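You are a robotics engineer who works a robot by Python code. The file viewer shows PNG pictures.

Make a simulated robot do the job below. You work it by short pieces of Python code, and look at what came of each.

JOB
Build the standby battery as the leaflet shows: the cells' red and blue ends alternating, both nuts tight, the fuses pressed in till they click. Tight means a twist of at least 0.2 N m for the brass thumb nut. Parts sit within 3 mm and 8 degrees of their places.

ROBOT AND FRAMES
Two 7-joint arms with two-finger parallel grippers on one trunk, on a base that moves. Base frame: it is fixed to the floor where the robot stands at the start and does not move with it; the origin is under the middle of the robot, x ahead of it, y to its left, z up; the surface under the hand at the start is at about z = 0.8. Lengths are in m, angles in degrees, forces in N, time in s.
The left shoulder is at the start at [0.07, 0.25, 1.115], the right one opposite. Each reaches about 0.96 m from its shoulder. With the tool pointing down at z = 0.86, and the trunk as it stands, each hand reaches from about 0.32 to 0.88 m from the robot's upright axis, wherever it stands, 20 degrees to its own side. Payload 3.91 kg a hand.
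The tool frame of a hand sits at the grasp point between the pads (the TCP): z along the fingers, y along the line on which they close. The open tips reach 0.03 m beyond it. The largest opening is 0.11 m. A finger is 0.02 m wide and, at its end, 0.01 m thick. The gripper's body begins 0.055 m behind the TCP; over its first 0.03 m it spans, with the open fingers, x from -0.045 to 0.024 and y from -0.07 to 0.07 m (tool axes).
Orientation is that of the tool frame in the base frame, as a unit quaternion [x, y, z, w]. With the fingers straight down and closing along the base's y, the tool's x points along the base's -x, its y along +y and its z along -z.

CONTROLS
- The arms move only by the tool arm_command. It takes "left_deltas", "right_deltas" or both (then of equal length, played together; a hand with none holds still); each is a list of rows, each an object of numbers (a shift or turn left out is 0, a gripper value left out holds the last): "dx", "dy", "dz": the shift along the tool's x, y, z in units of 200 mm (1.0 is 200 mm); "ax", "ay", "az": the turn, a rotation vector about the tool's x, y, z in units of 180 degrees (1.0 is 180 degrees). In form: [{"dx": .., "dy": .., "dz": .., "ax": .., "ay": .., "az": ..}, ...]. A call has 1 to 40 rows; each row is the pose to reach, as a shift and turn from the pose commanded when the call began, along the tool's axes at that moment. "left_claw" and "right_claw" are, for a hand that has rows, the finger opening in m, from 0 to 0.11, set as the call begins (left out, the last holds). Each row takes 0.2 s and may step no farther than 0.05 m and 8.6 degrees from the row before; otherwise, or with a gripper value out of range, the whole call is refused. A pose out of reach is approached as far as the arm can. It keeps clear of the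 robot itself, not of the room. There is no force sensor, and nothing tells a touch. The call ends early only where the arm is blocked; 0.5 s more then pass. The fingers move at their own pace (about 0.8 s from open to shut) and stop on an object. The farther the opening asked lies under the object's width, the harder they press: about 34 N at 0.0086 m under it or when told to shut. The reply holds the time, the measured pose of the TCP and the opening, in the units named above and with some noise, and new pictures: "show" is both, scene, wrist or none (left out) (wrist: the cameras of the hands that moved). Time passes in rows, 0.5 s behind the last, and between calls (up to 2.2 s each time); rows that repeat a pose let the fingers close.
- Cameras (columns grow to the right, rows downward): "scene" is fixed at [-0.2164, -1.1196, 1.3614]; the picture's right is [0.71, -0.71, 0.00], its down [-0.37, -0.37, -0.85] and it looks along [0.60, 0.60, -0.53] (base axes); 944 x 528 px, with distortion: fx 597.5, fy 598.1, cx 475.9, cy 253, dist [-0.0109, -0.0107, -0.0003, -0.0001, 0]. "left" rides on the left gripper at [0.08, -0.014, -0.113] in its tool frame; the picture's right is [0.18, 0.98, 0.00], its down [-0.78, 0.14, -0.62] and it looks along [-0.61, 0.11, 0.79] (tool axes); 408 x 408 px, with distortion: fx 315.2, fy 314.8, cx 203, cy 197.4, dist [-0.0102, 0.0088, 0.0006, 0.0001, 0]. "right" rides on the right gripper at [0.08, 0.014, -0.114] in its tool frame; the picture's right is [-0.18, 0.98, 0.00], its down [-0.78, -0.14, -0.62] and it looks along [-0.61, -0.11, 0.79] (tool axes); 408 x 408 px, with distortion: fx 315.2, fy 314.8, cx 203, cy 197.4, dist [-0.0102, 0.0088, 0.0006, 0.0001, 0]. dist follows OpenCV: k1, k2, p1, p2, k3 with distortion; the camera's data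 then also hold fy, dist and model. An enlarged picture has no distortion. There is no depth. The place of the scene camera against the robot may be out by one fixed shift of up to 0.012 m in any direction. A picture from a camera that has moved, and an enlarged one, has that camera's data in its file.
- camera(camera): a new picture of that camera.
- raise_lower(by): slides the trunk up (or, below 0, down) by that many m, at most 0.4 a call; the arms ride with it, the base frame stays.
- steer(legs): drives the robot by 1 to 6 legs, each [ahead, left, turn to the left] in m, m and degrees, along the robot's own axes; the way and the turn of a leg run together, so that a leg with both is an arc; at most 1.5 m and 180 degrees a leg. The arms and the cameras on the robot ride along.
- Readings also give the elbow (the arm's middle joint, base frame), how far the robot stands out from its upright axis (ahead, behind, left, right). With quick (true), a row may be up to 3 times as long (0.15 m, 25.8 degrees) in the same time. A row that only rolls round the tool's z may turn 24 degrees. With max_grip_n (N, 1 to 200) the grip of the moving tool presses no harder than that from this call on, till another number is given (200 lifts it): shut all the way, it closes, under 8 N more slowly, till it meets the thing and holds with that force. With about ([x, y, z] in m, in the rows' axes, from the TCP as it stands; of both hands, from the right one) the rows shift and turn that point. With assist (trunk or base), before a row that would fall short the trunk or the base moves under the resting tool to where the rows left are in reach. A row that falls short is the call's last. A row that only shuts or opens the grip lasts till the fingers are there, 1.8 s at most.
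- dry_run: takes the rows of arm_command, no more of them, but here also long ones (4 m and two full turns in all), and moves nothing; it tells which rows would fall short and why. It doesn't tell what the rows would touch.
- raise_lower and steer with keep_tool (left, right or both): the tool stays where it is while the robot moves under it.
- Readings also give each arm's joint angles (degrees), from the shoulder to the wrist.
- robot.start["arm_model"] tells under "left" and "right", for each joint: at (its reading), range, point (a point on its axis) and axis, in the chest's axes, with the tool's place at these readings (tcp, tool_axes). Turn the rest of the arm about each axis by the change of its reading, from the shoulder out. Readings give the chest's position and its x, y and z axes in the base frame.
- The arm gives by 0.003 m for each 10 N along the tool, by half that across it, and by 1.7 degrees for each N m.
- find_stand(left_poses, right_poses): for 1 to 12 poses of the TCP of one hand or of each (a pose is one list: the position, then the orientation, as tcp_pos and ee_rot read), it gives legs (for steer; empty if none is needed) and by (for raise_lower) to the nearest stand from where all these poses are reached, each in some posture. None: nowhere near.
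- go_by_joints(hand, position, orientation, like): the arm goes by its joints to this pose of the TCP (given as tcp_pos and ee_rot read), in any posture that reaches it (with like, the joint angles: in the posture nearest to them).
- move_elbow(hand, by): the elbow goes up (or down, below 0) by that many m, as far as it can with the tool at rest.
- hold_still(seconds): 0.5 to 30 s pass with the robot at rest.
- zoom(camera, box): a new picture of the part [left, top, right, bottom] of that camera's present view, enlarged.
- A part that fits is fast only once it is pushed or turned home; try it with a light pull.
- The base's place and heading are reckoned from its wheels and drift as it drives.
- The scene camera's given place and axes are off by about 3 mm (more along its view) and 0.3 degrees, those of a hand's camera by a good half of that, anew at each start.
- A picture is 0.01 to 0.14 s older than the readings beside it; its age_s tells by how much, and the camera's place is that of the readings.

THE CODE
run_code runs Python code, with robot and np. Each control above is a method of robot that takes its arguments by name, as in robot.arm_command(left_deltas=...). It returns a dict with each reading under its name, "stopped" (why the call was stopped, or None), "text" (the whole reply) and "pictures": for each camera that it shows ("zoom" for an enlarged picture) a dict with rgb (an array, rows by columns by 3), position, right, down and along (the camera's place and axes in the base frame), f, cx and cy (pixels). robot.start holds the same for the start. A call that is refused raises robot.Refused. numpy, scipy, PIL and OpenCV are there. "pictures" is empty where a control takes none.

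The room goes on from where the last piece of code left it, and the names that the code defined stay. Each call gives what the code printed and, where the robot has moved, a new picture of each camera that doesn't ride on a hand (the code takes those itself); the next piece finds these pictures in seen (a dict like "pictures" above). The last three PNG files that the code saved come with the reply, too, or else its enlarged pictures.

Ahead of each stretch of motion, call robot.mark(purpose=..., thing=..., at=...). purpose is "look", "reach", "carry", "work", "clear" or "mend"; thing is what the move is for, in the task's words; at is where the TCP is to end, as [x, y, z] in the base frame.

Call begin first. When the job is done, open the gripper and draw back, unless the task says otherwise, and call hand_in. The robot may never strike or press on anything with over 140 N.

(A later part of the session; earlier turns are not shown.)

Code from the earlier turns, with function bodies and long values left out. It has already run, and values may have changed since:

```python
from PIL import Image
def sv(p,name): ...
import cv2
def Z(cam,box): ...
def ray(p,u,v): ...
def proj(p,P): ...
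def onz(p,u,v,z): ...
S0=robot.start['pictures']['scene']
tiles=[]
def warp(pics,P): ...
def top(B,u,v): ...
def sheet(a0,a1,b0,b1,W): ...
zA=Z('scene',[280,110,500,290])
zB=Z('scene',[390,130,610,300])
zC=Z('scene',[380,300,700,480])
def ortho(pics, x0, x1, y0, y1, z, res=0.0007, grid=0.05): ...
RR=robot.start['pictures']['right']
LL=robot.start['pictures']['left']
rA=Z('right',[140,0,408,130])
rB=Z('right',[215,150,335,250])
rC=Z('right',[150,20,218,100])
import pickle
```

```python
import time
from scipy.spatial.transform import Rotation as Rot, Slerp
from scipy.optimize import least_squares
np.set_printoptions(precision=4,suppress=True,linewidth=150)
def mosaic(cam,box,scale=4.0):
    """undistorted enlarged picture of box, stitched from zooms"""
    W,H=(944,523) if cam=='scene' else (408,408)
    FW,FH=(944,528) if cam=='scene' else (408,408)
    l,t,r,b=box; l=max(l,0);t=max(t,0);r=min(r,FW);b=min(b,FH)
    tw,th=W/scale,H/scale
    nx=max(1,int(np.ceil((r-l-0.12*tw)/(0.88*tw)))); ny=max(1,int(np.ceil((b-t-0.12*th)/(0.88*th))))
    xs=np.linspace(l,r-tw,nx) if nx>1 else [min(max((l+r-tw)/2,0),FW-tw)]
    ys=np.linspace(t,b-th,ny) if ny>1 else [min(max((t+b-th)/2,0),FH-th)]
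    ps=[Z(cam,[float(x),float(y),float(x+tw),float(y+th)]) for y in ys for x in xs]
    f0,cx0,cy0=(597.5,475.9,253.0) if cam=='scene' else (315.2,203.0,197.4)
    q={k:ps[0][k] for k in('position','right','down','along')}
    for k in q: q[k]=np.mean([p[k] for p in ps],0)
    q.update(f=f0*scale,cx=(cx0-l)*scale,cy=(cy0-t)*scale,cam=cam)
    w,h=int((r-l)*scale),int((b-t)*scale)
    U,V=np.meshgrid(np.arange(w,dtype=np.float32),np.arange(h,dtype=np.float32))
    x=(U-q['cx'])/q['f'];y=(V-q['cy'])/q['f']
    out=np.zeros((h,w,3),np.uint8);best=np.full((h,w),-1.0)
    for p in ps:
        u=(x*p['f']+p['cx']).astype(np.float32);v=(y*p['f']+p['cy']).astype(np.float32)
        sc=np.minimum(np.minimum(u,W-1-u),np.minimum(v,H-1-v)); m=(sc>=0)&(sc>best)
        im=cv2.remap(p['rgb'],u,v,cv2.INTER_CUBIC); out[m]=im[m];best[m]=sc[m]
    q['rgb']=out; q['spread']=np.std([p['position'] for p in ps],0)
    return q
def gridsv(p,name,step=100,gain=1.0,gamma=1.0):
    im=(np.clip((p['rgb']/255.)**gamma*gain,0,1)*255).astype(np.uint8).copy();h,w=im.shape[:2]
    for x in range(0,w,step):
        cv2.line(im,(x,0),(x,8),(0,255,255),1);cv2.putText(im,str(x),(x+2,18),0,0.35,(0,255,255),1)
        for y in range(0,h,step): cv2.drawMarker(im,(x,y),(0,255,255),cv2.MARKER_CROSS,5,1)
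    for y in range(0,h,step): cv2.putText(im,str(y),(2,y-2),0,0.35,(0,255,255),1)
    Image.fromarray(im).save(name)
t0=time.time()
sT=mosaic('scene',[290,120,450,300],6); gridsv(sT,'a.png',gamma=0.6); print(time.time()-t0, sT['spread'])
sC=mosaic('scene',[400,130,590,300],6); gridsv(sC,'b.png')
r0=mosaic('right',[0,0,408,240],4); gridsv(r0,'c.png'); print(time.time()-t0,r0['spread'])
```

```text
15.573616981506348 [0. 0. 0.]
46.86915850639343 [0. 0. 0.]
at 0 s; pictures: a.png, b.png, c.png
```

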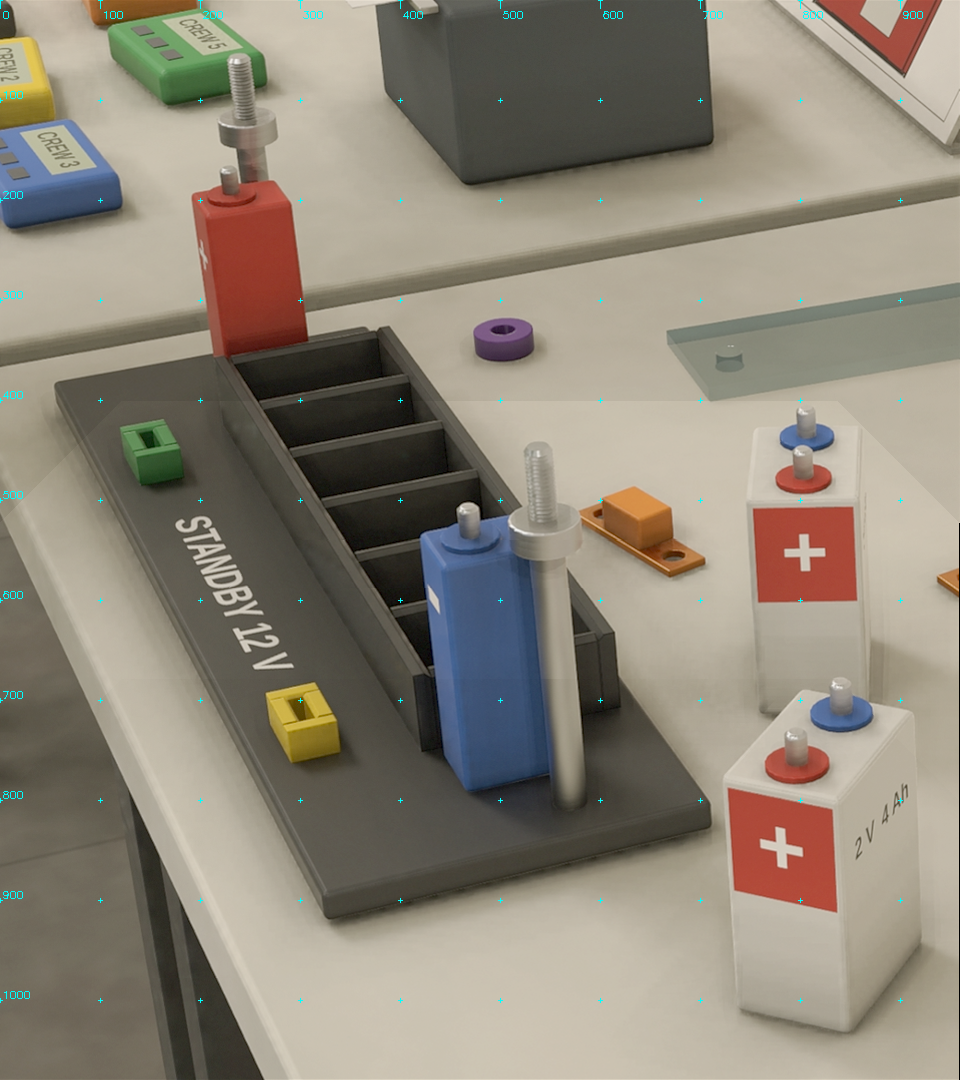

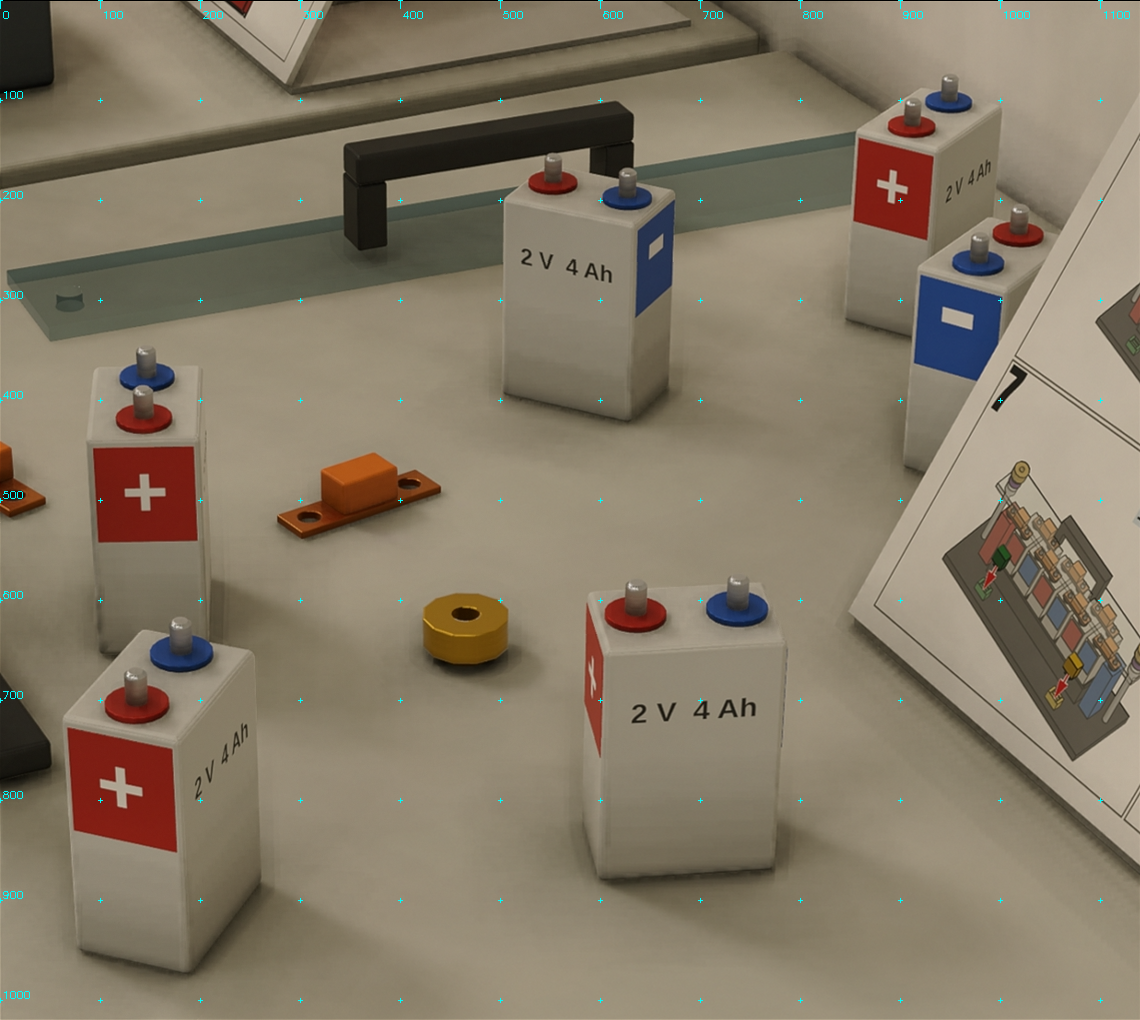

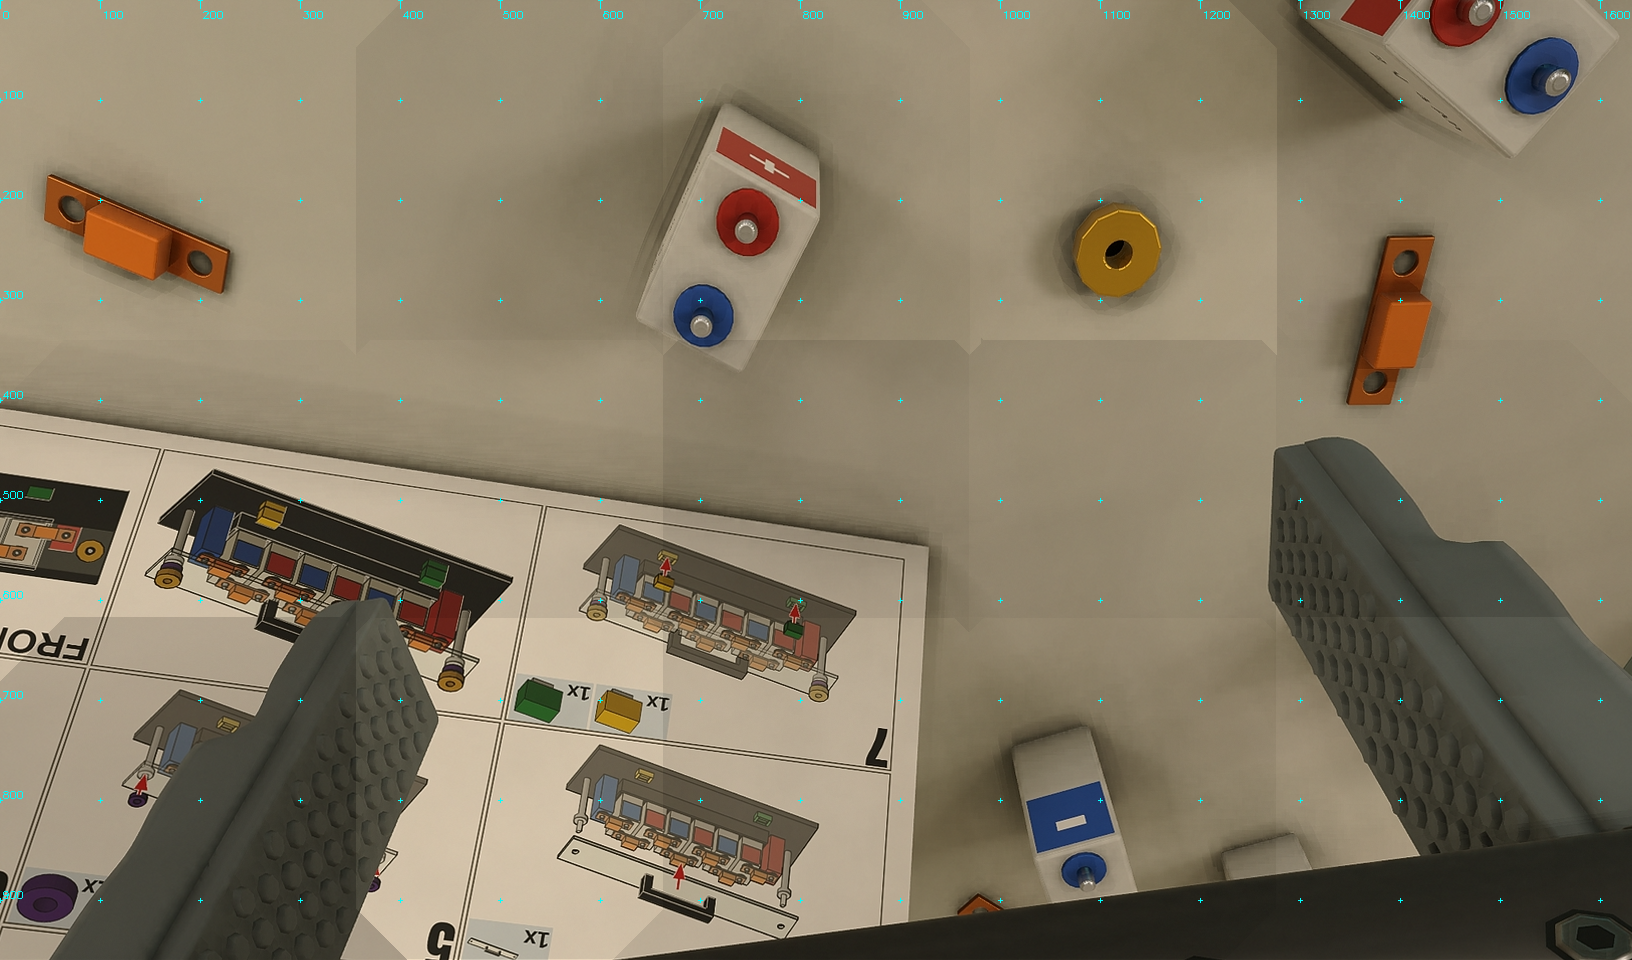

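```python
def tri(obs):
    A=np.zeros((3,3));b=np.zeros(3);L=[]
    for p,u,v in obs:
        d=ray(p,u,v);M=np.eye(3)-np.outer(d,d);A+=M;b+=M@p['position'];L.append((M,p['position']))
    X=np.linalg.solve(A,b); return X,np.array([np.linalg.norm(M@(X-c)) for M,c in L])*1000
pairs={'Cr':((636,584),(746,231)),'Cb':((738,580),(701,326)),'Br':((143,390),(1483,11)),'Bb':((146,351),(1558,82)),'Fb':((979,238),(1088,884)),
'nut':((465,613),(1118,254)),'L2a':((309,516),(1405,262)),'L2b':((409,483),(1374,382)),'leaf':((849,611),(929,547))}
for k,(a,b) in pairs.items():
    print(k,*tri([(sC,*a),(r0,*b)]))
print(*tri([(zC,659,105),(r0,71,208)]))
sF=mosaic('scene',[385,305,690,480],5); gridsv(sF,'a.png')
l0=mosaic('left',[0,0,408,240],3); gridsv(l0,'b.png')
```

```text
Cr [ 0.4152 -0.5634  0.8901] [3.8925 3.8925]
Cb [ 0.4369 -0.5806  0.8899] [3.8659 3.8659]
Br [ 0.3992 -0.3801  0.888 ] [3.8704 3.8704]
Bb [ 0.4182 -0.3594  0.8872] [3.8792 3.8792]
Fb [ 0.6603 -0.4874  0.8912] [3.4102 3.4102]
nut [ 0.4598 -0.4551  0.8187] [4.2042 4.2042]
L2a [ 0.483  -0.3603  0.8068] [4.1089 4.1089]
L2b [ 0.522  -0.367   0.8073] [4.0681 4.0681]
leaf [ 0.5551 -0.5271  0.8109] [3.6971 3.6971]
[ 0.3903 -0.7814  0.8071] [3.2904 3.2904]
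at 0 s; pictures: a.png, b.png
```

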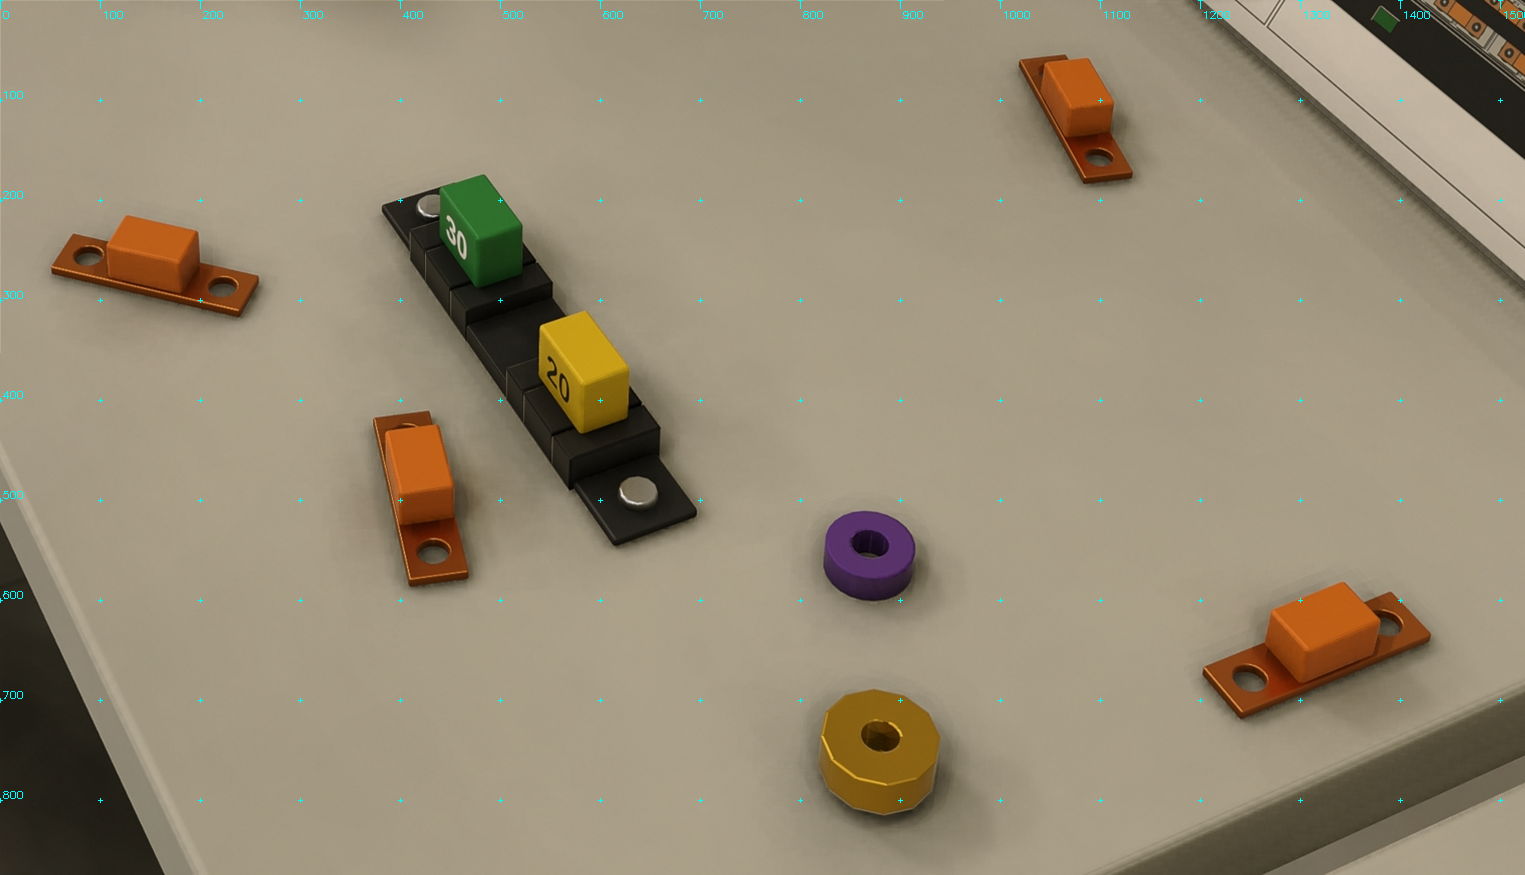

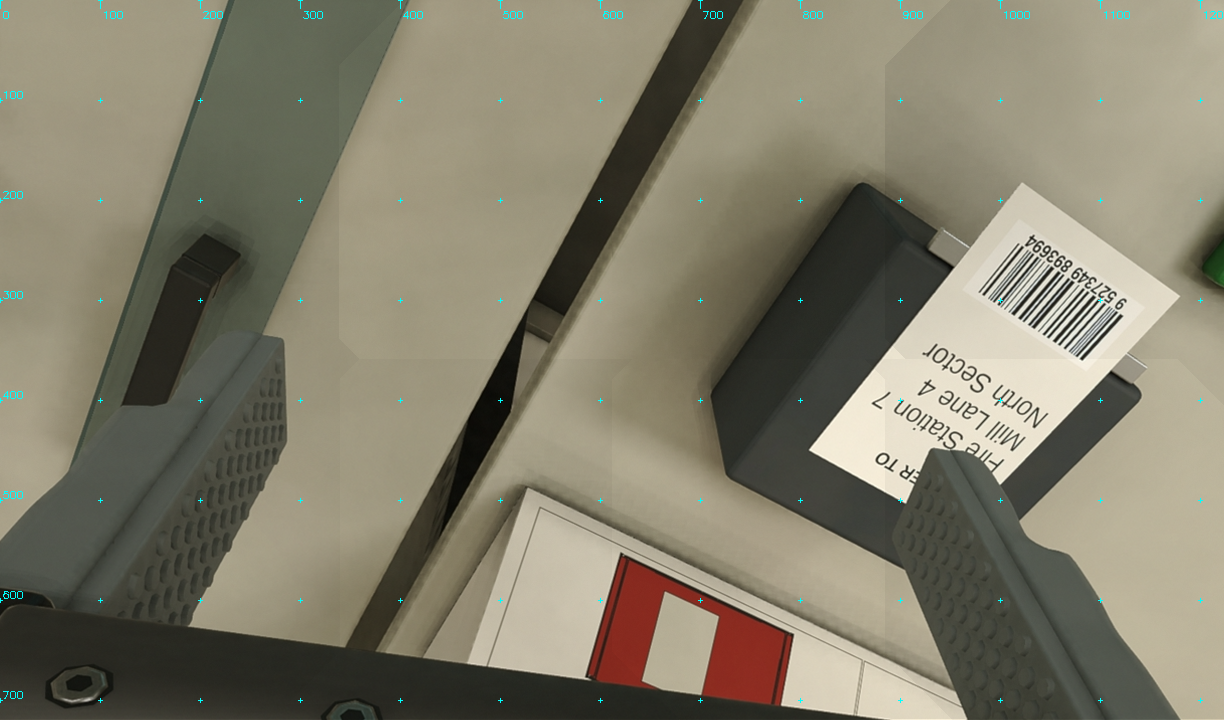

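```python
AM=robot.start['arm_model']
def fk(side,q,chest=(0.0058,-0.0019,1.115),full=False):
    m=AM[side];R=np.eye(3);t=np.zeros(3);pts=[]
    for i in range(7):
        a=np.array(m['axis'][i]);a/=np.linalg.norm(a);p=np.array(m['point'][i])
        pts.append(R@p+t)
        Ri=Rot.from_rotvec(a*np.radians(q[i]-m['at'][i])).as_matrix()
        t=t+R@(p-Ri@p);R=R@Ri
    P=R@np.array(m['tcp'])+t+chest; Rt=R@np.array(m['tool_axes']).T
    return (P,Rt,np.array(pts)+chest) if full else (P,Rt)
for q4 in (2,20,106,130,144):
    q=list(AM['right']['at']);q[3]=q4
    P,Rt,pts=fk('right',q,full=True);print(q4,np.linalg.norm(pts[5]-pts[1]))
def Rpsi(psi):
    c,s=np.cos(np.radians(psi)),np.sin(np.radians(psi))
    x=np.array([c,s,0]);z=np.array([0,0,-1.]);return np.stack([x,np.cross(z,x),z],1)
def quat(R): return Rot.from_matrix(R).as_quat()
# rough layout from the scene camera with a provisional shift
def shifted(p,s):
    q=dict(p);q['position']=p['position']+s;return q
def f(s):
    out=[]
    for k,(a,b) in pairs.items():
        X,e=tri([(shifted(sC,s),*a),(r0,*b)]); out.append(e[0])
        if k in('L2a','L2b'): out.append((X[2]-0.803)*300)
    return np.r_[out,s*100]
s=least_squares(f,[0.003,-0.003,0]).x;print(s,f(s))
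for k,(a,b) in pairs.items(): print(k,*tri([(shifted(sC,s),*a),(r0,*b)]))
sCs=shifted(sC,s);sTs=shifted(sT,s);sFs=shifted(sF,s)
cells={'A':((136,672),(181,622)),'B':((143,390),(146,351)),'C':((636,584),(738,580)),'D':((553,157),(628,172)),'E':((912,102),(950,78)),'F':((1020,209),(979,238))}
for k,(a,b) in cells.items():
    A_=onz(sCs,*a,0.885);B_=onz(sCs,*b,0.885);d=B_-A_
    print(k,(A_+B_)/2,np.linalg.norm(d),np.degrees(np.arctan2(d[1],d[0])))
for n,uv,z in [('c1',(55,383),.808),('c2',(329,899),.808),('c3',(710,805),.808),('c2b',(329,918),.8),('rs',(228,170),.893),('bs',(468,507),.893),('p1',(239,59),.93),('p2',(538,448),.93),('p2b',(570,797),.808),('g',(150,438),.82),('y',(301,705),.82)]:
    print(n,onz(sTs,*uv,z))
```

```text
2 0.770495042919628
20 0.7651884667584506
106 0.4959067043984576
130 0.3626929862284841
144 0.2774709217456351
[ 0.0029 -0.0089  0.0001] [ 0.0031  0.0815  0.1955  0.186   0.2273  0.1865  0.0329  0.1841  0.0267  0.1044  0.0256  0.2856 -0.8916  0.0123]
Cr [ 0.4192 -0.5663  0.8863] [0.0031 0.0031]
Cb [ 0.4412 -0.5837  0.8857] [0.0815 0.0815]
Br [ 0.4022 -0.3825  0.8864] [0.1955 0.1955]
Bb [ 0.4213 -0.3617  0.8857] [0.186 0.186]
Fb [ 0.6705 -0.4878  0.8844] [0.2273 0.2273]
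nut [ 0.4641 -0.4569  0.8148] [0.1865 0.1865]
L2a [ 0.4871 -0.3618  0.8036] [0.0329 0.0329]
L2b [ 0.5269 -0.3681  0.8033] [0.0267 0.0267]
leaf [ 0.5613 -0.5292  0.8053] [0.0256 0.0256]
A [ 0.3075 -0.4986  0.885 ] 0.027865482515114132 23.89164933124761
B [ 0.4132 -0.3706  0.885 ] 0.026801343371206467 47.211321118362406
C [ 0.4315 -0.5738  0.885 ] 0.027871710849954594 -40.51835481383133
D [ 0.6245 -0.3573  0.885 ] 0.028254165254439138 -72.53796280238453
E [ 0.7597 -0.3968  0.885 ] 0.02796861977258153 9.778021959998712
F [ 0.6832 -0.4862  0.885 ] 0.028690861739458687 -170.1320387217992
c1 [ 0.3493 -0.0277  0.808 ]
c2 [ 0.2246 -0.3802  0.808 ]
c3 [ 0.3319 -0.4173  0.808 ]
c2b [ 0.2253 -0.3776  0.8   ]
rs [ 0.3961 -0.0873  0.893 ]
bs [ 0.3023 -0.3531  0.893 ]
p1 [ 0.4068 -0.0864  0.93  ]
p2 [ 0.2959 -0.3993  0.93  ]
p2b [ 0.3057 -0.3848  0.808 ]
g [ 0.3367 -0.1134  0.82  ]
y [ 0.2699 -0.3023  0.82  ]
at 0 s; pictures: none, as the robot has not moved
```

```python
def TR(tp,u,w,z):
    a=np.radians(tp[2]);return np.array([tp[0]+u*np.cos(a)-w*np.sin(a),tp[1]+u*np.sin(a)+w*np.cos(a),z])
def trayfit(x):
    tp=x[:3];L,uf,ub,zp,zs,wp,zt,zg,ug,wg=x[3:]
    M=[((55,383),TR(tp,uf,L,zp)),((329,899),TR(tp,uf,-L,zp)),((710,805),TR(tp,ub,-L,zp)),((329,918),TR(tp,uf,-L,0.8005)),((710,827),TR(tp,ub,-L,0.8005)),
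       ((228,170),TR(tp,-.014,.14,zs)),((468,507),TR(tp,-.014,-.14,zs)),((239,59),TR(tp,0,wp,zt)),((538,448),TR(tp,0,-wp,zt)),((570,797),TR(tp,0,-wp,zp)),
       ((150,438),TR(tp,ug,wg,zg)),((301,705),TR(tp,ug,-wg,zg))]
    return np.concatenate([proj(sTs,P)-uv for uv,P in M])
r=least_squares(trayfit,[.35,-.22,-20,.185,-.075,.037,.808,.893,.168,.925,.82,-.058,.1]);print(r.x,np.round(r.fun,1))
tp=r.x[:3].copy()
def ik(side,P,R,q0,chest,wel=0.0):
    rng=np.array(AM[side]['range'])
    def f(q):
        p,Rt=fk(side,q,chest); return np.r_[(p-P)*1000,Rot.from_matrix(Rt@R.T).as_rotvec()*300,(q-q0)*0.003]
    r=least_squares(f,np.clip(q0,rng[:,0]+1,rng[:,1]-1),bounds=(rng[:,0],rng[:,1]))
    return r.x,np.linalg.norm(r.fun[:6])
q0=np.array(AM['right']['at'])
tests={'slot1':(TR(tp,0,.1,.885),250),'slot1hi':(TR(tp,0,.1,.99),250),'slot6':(TR(tp,0,-.1,.885),250),'slot6hi':(TR(tp,0,-.1,1.0),250),'ysock':(TR(tp,-.058,-.1,.85),250),'ysock70':(TR(tp,-.058,-.1,.85),70),
'postL':(TR(tp,0,.168,.94),250),'E':([.76,-.397,.885],280),'Ehi':([.76,-.397,1.0],280),'L7':([.78,-.53,.833],240),'L7hi':([.78,-.53,.95],240),'Lfar':([.27,-.92,.833],170),'Lnear':([.16,-.62,.833],290),'Lnear2':([.16,-.73,.833],240)}
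for dz in (0,0.1,0.2):
    print(dz)
    for k,(P,psi) in tests.items():
        q,e=ik('right',np.array(P),Rpsi(psi),q0,np.array([0.0058,-0.0019,1.115+dz]))
        print('  ',k,np.round(q),round(e,1),fk('right',q,np.array([0.0058,-0.0019,1.115+dz]),True)[2][3])
```

```text
[  0.3606  -0.2282 -19.4563   0.1873  -0.0776   0.0358   0.8077   0.8946   0.1673   0.9227   0.8201  -0.0609   0.1002] [-1.4 -1.5 -1.1 -1.6 -0.9  0.   1.9  0.9  0.6 -1.   1.1  0.5  0.3 -0.6  0.5  1.9 -1.2 -1.6  0.2  3.4 -0.2  0.1  0.1 -0.1]
0
   slot1 [-63. 147.  53. 133.  93. -59.  22.] 0.0 [ 0.3843 -0.4537  1.262 ]
   slot1hi [-45. 147.  53. 133. 115. -61.  11.] 0.0 [ 0.3222 -0.4536  1.3533]
   slot6 [-30. 119.  11. 144.  88. -57.  -5.] 7.6 [ 0.1888 -0.5962  1.2792]
   slot6hi [ -9. 113.  18. 144. 110. -76. -13.] 1.7 [ 0.1168 -0.6152  1.2732]
   ysock [  10.   68.  -23.  144.   73. -101.  -11.] 48.3 [ 0.1181 -0.619   0.9684]
   ysock70 [-35. 147.  -5. 144.  95. -23. 172.] 52.2 [ 0.2784 -0.4684  1.3806]
   postL [-66. 147.  68. 128. 101. -69.  19.] 26.5 [ 0.3905 -0.4516  1.2513]
   E [-66. 147.  33.  66. 130. -60. -88.] 34.1 [ 0.3904 -0.4581  1.241 ]
   Ehi [-66. 147.  47.  55. 123. -79. -88.] 5.9 [ 0.391  -0.4548  1.2449]
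   L7 [ 77.  28. -55.  18.  60. -88. -74.] 0.0 [ 0.4253 -0.426   1.0486]
   L7hi [-66. 147.  24.  46. 143. -70. -68.] 32.6 [ 0.3897 -0.4604  1.2391]
   Lfar [ 10. 101. -54.  54. 128. -64. -42.] 0.0 [ 0.0735 -0.6455  1.1759]
   Lnear [  36.  130.  -87.  125.   98.  -38. -117.] 0.0 [-0.0672 -0.5702  1.3114]
   Lnear2 [ 42. 125. -90. 106. 110. -46. -88.] 0.0 [-0.0724 -0.5879  1.2742]
0.1
   slot1 [-66. 147.  40. 132.  80. -46.  24.] 44.0 [ 0.3908 -0.4565  1.3428]
   slot1hi [-62. 147.  53. 133.  94. -59.  21.] 0.0 [ 0.382  -0.4537  1.3669]
   slot6 [  9.  71. -33. 140.  61. -91. -13.] 0.0 [ 0.1123 -0.6243  1.0807]
   slot6hi [-27. 118.  11. 144.  92. -59.  -7.] 9.2 [ 0.177  -0.5997  1.3797]
   ysock [ -4.  68. -32. 144.  49. -89. -10.] 4.8 [ 0.0794 -0.6172  1.0574]
   ysock70 [-66.  96.  25. 144.  59. -61. 172.] 45.7 [ 0.1233 -0.6467  1.2199]
   postL [-66. 147.  53. 130.  91. -54.  20.] 62.7 [ 0.391  -0.4539  1.3464]
   E [-66. 147.  23.  74. 133. -45. -87.] 79.7 [ 0.3896 -0.4606  1.339 ]
   Ehi [-66. 147.  34.  64. 130. -63. -88.] 28.9 [ 0.3905 -0.4577  1.3414]
   L7 [ 72.  23. -50.   6.  56. -76. -79.] 12.4 [ 0.4329 -0.3925  1.1171]
   L7hi [ 78.  30. -55.  20.  60. -90. -73.] 0.0 [ 0.4227 -0.4326  1.1532]
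   Lfar [-16.  89. -26.  46. 121. -61. -43.] 0.0 [ 0.0847 -0.6493  1.1953]
   Lnear [   1.  117.  -76.  119.   88.  -13. -101.] 0.0 [ 0.0748 -0.6133  1.3835]
   Lnear2 [ 29. 114. -93. 100. 114. -30. -88.] 0.0 [ 0.002  -0.6236  1.3408]
0.2
   slot1 [ 29.  36. -62. 120.  43. -99.  -2.] 0.0 [ 0.245  -0.4703  1.0301]
   slot1hi [-66. 147.  40. 132.  81. -47.  24.] 41.1 [ 0.3908 -0.4563  1.443 ]
   slot6 [  4.  66. -41. 131.  48. -82. -16.] 0.0 [ 0.1009 -0.6084  1.1407]
   slot6hi [ 11.  72. -32. 141.  63. -92. -12.] 0.0 [ 0.1146 -0.6259  1.186 ]
   ysock [ -3.  64. -45. 133.  38. -78. -11.] 0.0 [ 0.0759 -0.6041  1.1299]
   ysock70 [-26.  35.  -9. 133.  26. -97. 140.] 0.0 [-0.0532 -0.4772  1.0115]
   postL [-66. 147.  39. 130.  82. -41.  21.] 116.1 [ 0.3908 -0.4565  1.4427]
   E [ 61.  27. -58.  37.  61. -80. -95.] 0.0 [ 0.3976 -0.4137  1.1502]
   Ehi [-66. 147.  24.  73. 133. -47. -87.] 71.7 [ 0.3897 -0.4602  1.4392]
   L7 [ 65.  22. -47.   6.  55. -67. -79.] 38.7 [ 0.4188 -0.387   1.17  ]
   L7hi [ 74.  23. -59.   6.  64. -77. -79.] 8.9 [ 0.4348 -0.3933  1.2255]
   Lfar [  7.  69. -21.  27.  92. -66. -48.] 0.0 [ 0.1091 -0.6217  1.1729]
   Lnear [-29. 106. -55. 109.  48.  -8. -58.] 0.0 [ 0.1262 -0.6392  1.3915]
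   Lnear2 [  9. 101. -84.  91. 124. -18. -94.] 0.0 [ 0.066  -0.6461  1.3715]
at 0 s; pictures: none, as the robot has not moved
```

```python
class St: pass
cur=dict(robot.start)
cmd={'right':(np.array(cur['right_tcp_pos']),Rpsi(180)),'left':(np.array(cur['left_tcp_pos']),Rpsi(180))}
def torows(side,poses,about=None):
    P0,R0=cmd[side];rows=[]
    for P,R in poses:
        d=R0.T@(np.asarray(P)-P0)/0.2; a=Rot.from_matrix(R0.T@R).as_rotvec()/np.pi
        rows.append(dict(dx=float(d[0]),dy=float(d[1]),dz=float(d[2]),ax=float(a[0]),ay=float(a[1]),az=float(a[2])))
    return rows
r=robot.dry_run(right_deltas=torows('right',[([.43,-.574,1.0],Rpsi(230)),([.43,-.574,.885],Rpsi(230)),([.43,-.574,1.0],Rpsi(230)),(TR(tp,0,.1,1.0),Rpsi(250)),(TR(tp,0,.1,.893),Rpsi(250))]))
print({k:v for k,v in r.items() if k!='pictures'})
def swivel(side,P,R,dz,phis=range(-90,100,15)):
    chest=np.array([0.0058,-0.0019,1.115+dz]);rng=np.array(AM[side]['range']);out=[]
    S=np.array(AM[side]['point'][1])+chest;W=np.array(P)-0.19*R[:,2];n=(W-S)/np.linalg.norm(W-S)
    up=np.array([0,0,1.])-n*n[2];up/=np.linalg.norm(up);side_=np.cross(n,up)*(1 if side=='right' else -1)
    q=np.array([10,90,-20,100,90,-90,0.]) if side=='right' else np.array(AM[side]['at'])
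    for ph in phis:
        dirv=side_*np.cos(np.radians(ph))+up*np.sin(np.radians(ph))
        def f(q):
            p,Rt,pts=fk(side,q,chest,True);e=pts[3]-S;e=e-n*(e@n);e/=np.linalg.norm(e)
            return np.r_[(p-P)*1000,Rot.from_matrix(Rt@R.T).as_rotvec()*300,(e-dirv)*100]
        r=least_squares(f,np.clip(q,rng[:,0]+1,rng[:,1]-1),bounds=(rng[:,0],rng[:,1]),max_nfev=40)
        ok=np.linalg.norm(r.fun)<2
        if ok: out.append((ph,np.round(r.x).astype(int).tolist(),np.round(fk(side,r.x,chest,True)[2][3],2).tolist()))
        q=r.x
    return out
for dz in (0.0,0.1,0.2):
    print('dz',dz)
    for k in ['slot1','slot1hi','slot6','slot6hi','ysock','postL','E','L7','Lnear']:
        P,psi=tests[k];o=swivel('right',np.array(P),Rpsi(psi),dz,range(-60,80,15))
        print('  ',k,[a[0] for a in o],[a[1:] for a in o if a[0]==0])
```

```text
{'stopped': None, 'text': 'every row is in reach', 'every row is in reach': ''}
dz 0.0
   slot1 [-30, -15, 0, 15, 30, 45] [([85, 42, -93, 133, 84, -88, 21], [0.38, -0.5, 1.09])]
   slot1hi [-15, 0, 15, 30, 45, 60] [([96, 42, -85, 133, 100, -93, 21], [0.38, -0.5, 1.15])]
   slot6 [] []
   slot6hi [-15, 0] [([131, 81, -116, 144, 105, -93, -8], [0.14, -0.64, 1.16])]
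   ysock [] []
   postL [-15, 0, 15, 30, 45, 60] [([91, 31, -89, 126, 92, -91, 24], [0.42, -0.44, 1.12])]
   E [-60, -45, -30, -15, 0, 15, 30, 45] [([86, 38, -89, 54, 88, -87, -84], [0.4, -0.48, 1.09])]
   L7 [-60, -45, -30, -15, 0, 15, 30, 45] [([82, 30, -87, 18, 89, -83, -72], [0.43, -0.43, 1.07])]
   Lnear [-30, -15, 0, 15, 30, 45, 60, 75] [([100, 136, -109, 125, 77, -85, -120], [-0.2, -0.54, 1.06])]
dz 0.1
   slot1 [-30, -15, 0, 15, 30, 45] [([75, 41, -100, 129, 69, -82, 20], [0.37, -0.5, 1.13])]
   slot1hi [-30, -15, 0, 15, 30, 45] [([86, 42, -93, 133, 84, -88, 21], [0.38, -0.5, 1.19])]
   slot6 [-30, -15, 0, 15] [([29, 77, -56, 140, 63, -83, -9], [0.14, -0.64, 1.13])]
   slot6hi [] []
   ysock [] []
   postL [-30, -15, 0, 15, 30, 45, 60] [([82, 31, -97, 124, 79, -85, 24], [0.42, -0.44, 1.17])]
   E [-60, -45, -30, -15, 0, 15, 30, 45] [([77, 35, -87, 49, 85, -80, -86], [0.4, -0.46, 1.14])]
   L7 [] []
   Lnear [-15, 0, 15, 30, 45, 60, 75] [([110, 137, -127, 119, 66, -78, -121], [-0.19, -0.53, 1.11])]
dz 0.2
   slot1 [-60, -45, -30, -15, 0, 15, 30, 45] [([66, 39, -104, 120, 58, -75, 18], [0.36, -0.49, 1.18])]
   slot1hi [-30, -15, 0, 15, 30, 45] [([76, 41, -99, 129, 70, -82, 20], [0.37, -0.5, 1.24])]
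   slot6 [-60, -45, -30, -15, 0, 15, 30] [([18, 70, -57, 131, 50, -77, -11], [0.13, -0.62, 1.17])]
   slot6hi [-30, -15, 0, 15] [([32, 78, -56, 141, 65, -84, -8], [0.14, -0.64, 1.24])]
   ysock [-60, -45, -30, -15, 0, 15, 30] [([7, 68, -57, 133, 38, -75, -7], [0.1, -0.61, 1.15])]
   postL [-45, -30, -15, 0, 15, 30, 45] [([73, 30, -103, 118, 67, -78, 22], [0.41, -0.43, 1.21])]
   E [-60, -45, -30, -15, 0, 15, 30, 45] [([69, 29, -85, 37, 84, -72, -92], [0.41, -0.43, 1.19])]
   L7 [] []
   Lnear [0, 15, 30, 45, 60, 75] [([120, 139, -142, 109, 57, -71, -124], [-0.17, -0.52, 1.15])]
at 0 s; pictures: scene
```

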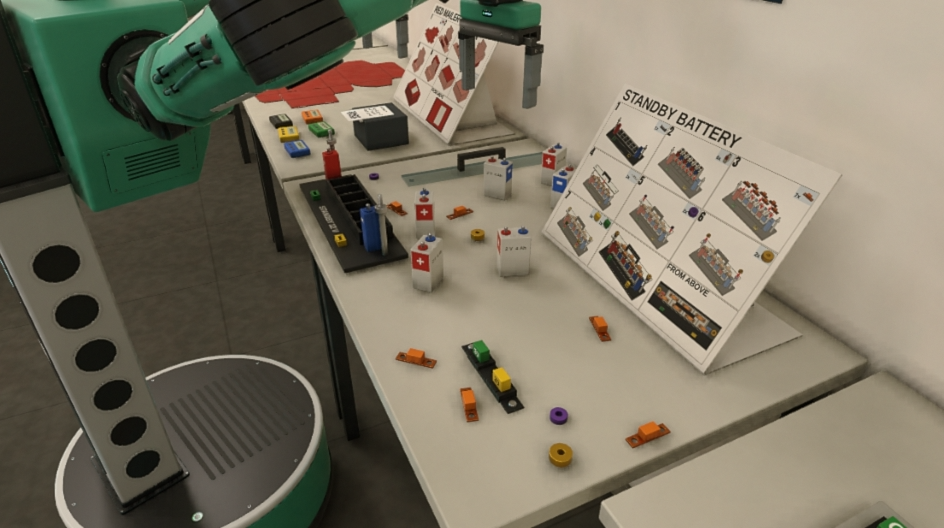

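```python
def Rof(w):
    return Rpsi(w[3])@Rot.from_euler('y',w[4],degrees=True).as_matrix()@Rot.from_euler('x',w[5],degrees=True).as_matrix()
def W6(P,psi,ty=0,tx=0): return np.r_[np.asarray(P,float),psi,ty,tx]
C6={'right':W6(cur['right_tcp_pos'],180),'left':W6(cur['left_tcp_pos'],180)}
def dense(wps,rad=0.04):
    wps=[np.asarray(w,float) for w in wps];pts=[wps[0]]
    L=lambda a,b:max(np.linalg.norm(a[:3]-b[:3]),1e-9)
    for i in range(1,len(wps)-1):
        a,b,c=wps[i-1],wps[i],wps[i+1];r_=rad[i-1] if np.ndim(rad) else rad
        p0=b+(a-b)*min(0.5,r_/L(a,b));p1=b+(c-b)*min(0.5,r_/L(b,c))
        pts+=list(np.linspace(pts[-1],p0,30)[1:])
        pts+=[(1-t)**2*p0+2*t*(1-t)*b+t*t*p1 for t in np.linspace(0,1,30)[1:]]
    pts+=list(np.linspace(pts[-1],wps[-1],30)[1:]);return np.array(pts)
def timed(pts,v=0.04,w=8.0,n=None,ramp=1.5,rampend=None):
    d=np.diff(pts,axis=0);ds=np.maximum(np.linalg.norm(d[:,:3],axis=1)/v,np.linalg.norm(d[:,3:],axis=1)/w)+1e-9
    s=np.r_[0,np.cumsum(ds)];S=s[-1];re=ramp if rampend is None else rampend
    def prof(N):
        t=np.arange(N)+0.5;return np.minimum(1,np.minimum(t/ramp,(N-t)/re))
    N=n or next(N for N in range(1,400) if prof(N).sum()>=S)
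    sk=np.cumsum(prof(N));sk=sk/sk[-1]*S
    return np.stack([np.interp(sk,s,pts[:,j]) for j in range(6)],1)
def plan(wps,side='right',rad=0.04,**k): return timed(dense([C6[side]]+list(wps),rad),**k)
def rows6(side,ws):
    cmd[side]=(C6[side][:3],Rof(C6[side]));return torows(side,[(w[:3],Rof(w)) for w in ws])
LOG=[]
def meas(r=None,side='right'):
    r=r or cur;return np.array(r[side+'_tcp_pos']),Rot.from_quat(r[side+'_ee_rot']).as_matrix()
def report(r,side='right'):
    P,R=meas(r,side);e=P-C6[side][:3];a=np.degrees(Rot.from_matrix(R@Rof(C6[side]).T).as_rotvec())
    LOG.append((r['time_s'],side,C6[side].copy(),e,a,r[side+'_joint angles']))
    print(f"t={r['time_s']} stop={r['stopped']} cmd={C6[side]} err_mm={np.round(e*1000,1)} err_deg={np.round(a,2)} w={r[side+'_width']}\n   q={r[side+'_joint angles']} elbow={r[side+'_elbow']} chest={r['chest position']} base={r['robot x, y, heading']}")
def run(ws,claw=None,left=None,check=True,**k):
    global cur
    ws=np.array(ws)
    for i in range(0,len(ws),40):
        w=ws[i:i+40];a=dict(right_deltas=rows6('right',w))
        if left is not None:a['left_deltas']=rows6('left',left[i:i+40])
        if check and not k.get('assist'):
            d=robot.dry_run(**a)
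            if 'every row is in reach' not in d['text']: print('DRY',d['text']);raise RuntimeError('dry')
        if claw is not None:a['right_claw']=claw
        r=robot.arm_command(**a,**k);cur=r;C6['right']=w[-1].copy()
        if left is not None:C6['left']=left[i:i+40][-1].copy()
        report(r)
        if r['stopped']: print(r['text']);raise RuntimeError('stopped')
    return r
robot.mark(purpose='reach',thing='first cell',at=[0.4315,-0.574,0.871])
r=robot.raise_lower(by=0.2,keep_tool='right');cur=r;print(r['text'])
C6['left'][2]+=0.2;report(r);report(r,'left')
```

```text
time_s: 3.5
left_tcp_pos: [0.5721, -0.0752, 1.2832]
left_ee_rot: [0.0, 1.0, 0.0, -0.001]
left_width: 0.1101
left_joint angles: [100.2, 6.1, -79.5, 80.4, -81.7, 103.0, -103.8]
left_elbow: [0.4635, 0.27, 1.3855]
right_tcp_pos: [0.4146, -0.549, 1.1234]
right_ee_rot: [0.001, 1.0, 0.001, -0.001]
right_width: 0.1099
right_joint angles: [18.2, 103.0, -27.5, 114.4, 97.8, -76.9, 18.5]
right_elbow: [0.0621, -0.6405, 1.4005]
trunk travel left (down, up): [-0.75, 0.19]
robot x, y, heading: [0.0029, -0.0028, -0.1]
stands out: [0.619, 0.29, 0.341, 0.719]
chest position: [0.0037, -0.002, 1.3144]
chest axes: [[1.0, 0.0, -0.0032], [0.0, 1.0, 0.0021], [0.0032, -0.0021, 1.0]]
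t=3.5 stop=None cmd=[  0.4148  -0.5483   1.123  180.       0.       0.    ] err_mm=[-0.2 -0.7  0.4] err_deg=[ 0.11  0.11 -0.11] w=0.1099
   q=[18.2, 103.0, -27.5, 114.4, 97.8, -76.9, 18.5] elbow=[0.0621, -0.6405, 1.4005] chest=[0.0037, -0.002, 1.3144] base=[0.0029, -0.0028, -0.1]
t=3.5 stop=None cmd=[  0.5723  -0.0749   1.283  180.       0.       0.    ] err_mm=[-0.2 -0.3  0.2] err_deg=[0.   0.11 0.  ] w=0.1101
   q=[100.2, 6.1, -79.5, 80.4, -81.7, 103.0, -103.8] elbow=[0.4635, 0.27, 1.3855] chest=[0.0037, -0.002, 1.3144] base=[0.0029, -0.0028, -0.1]
at 3 s; pictures: scene
```

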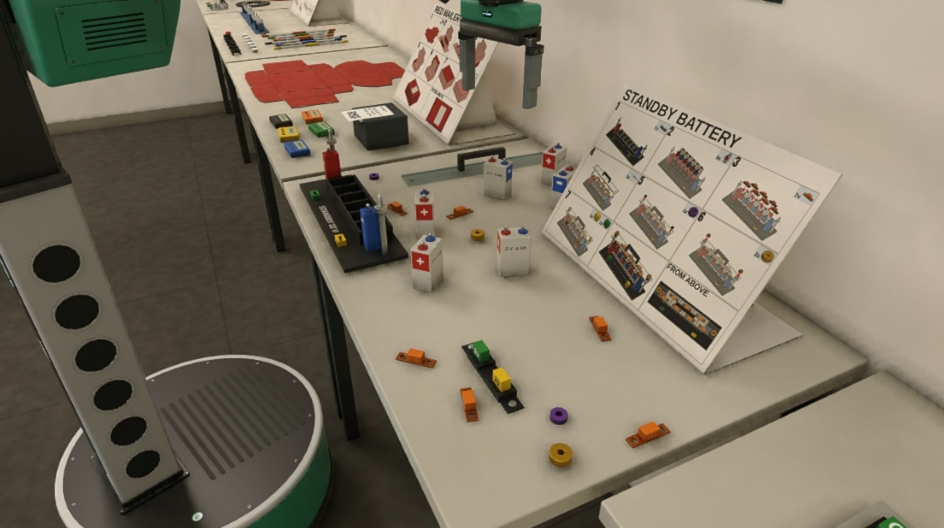

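```python
ws=plan([W6([0.4305,-0.575,0.95],231.5)])
wl=plan([W6([0.55,0.18,1.283],180)],side='left',v=0.045)
n=max(len(ws),len(wl));ws=plan([W6([0.4305,-0.575,0.95],231.5)],n=n);wl=plan([W6([0.55,0.18,1.283],180)],side='left',n=n)
print(n)
r=run(ws,claw=0.078,left=wl);report(r,'left')
def snap(cam,box,scale):
    p=mosaic(cam,box,scale);p['t']=cur['time_s'];p['c6']=C6['right'].copy();p['tcp']=np.array(cur['right_tcp_pos']);p['width']=cur['right_width'];return p
r1=snap('right',[0,0,408,240],4);gridsv(r1,'a.png')
s1=snap('scene',[400,0,640,290],4);gridsv(s1,'b.png')
```

```text
8
t=6.2 stop=None cmd=[  0.4305  -0.575    0.95   231.5      0.       0.    ] err_mm=[-0.9  1.   4.2] err_deg=[0.  0.  0.2] w=0.078
   q=[10.5, 87.2, -33.6, 103.5, 81.3, -68.1, -35.3] elbow=[0.0919, -0.6504, 1.2843] chest=[0.0042, -0.0009, 1.3123] base=[0.0029, -0.0028, -0.1]
t=6.2 stop=None cmd=[  0.55    0.18    1.283 180.      0.      0.   ] err_mm=[-3.1  3.   1.8] err_deg=[0.   0.11 0.  ] w=0.1101
   q=[104.9, 41.7, -84.3, 104.2, -75.2, 102.1, -115.4] elbow=[0.372, 0.4994, 1.3915] chest=[0.0042, -0.0009, 1.3123] base=[0.0029, -0.0028, -0.1]
at 6 s; pictures: scene, a.png, b.png
```

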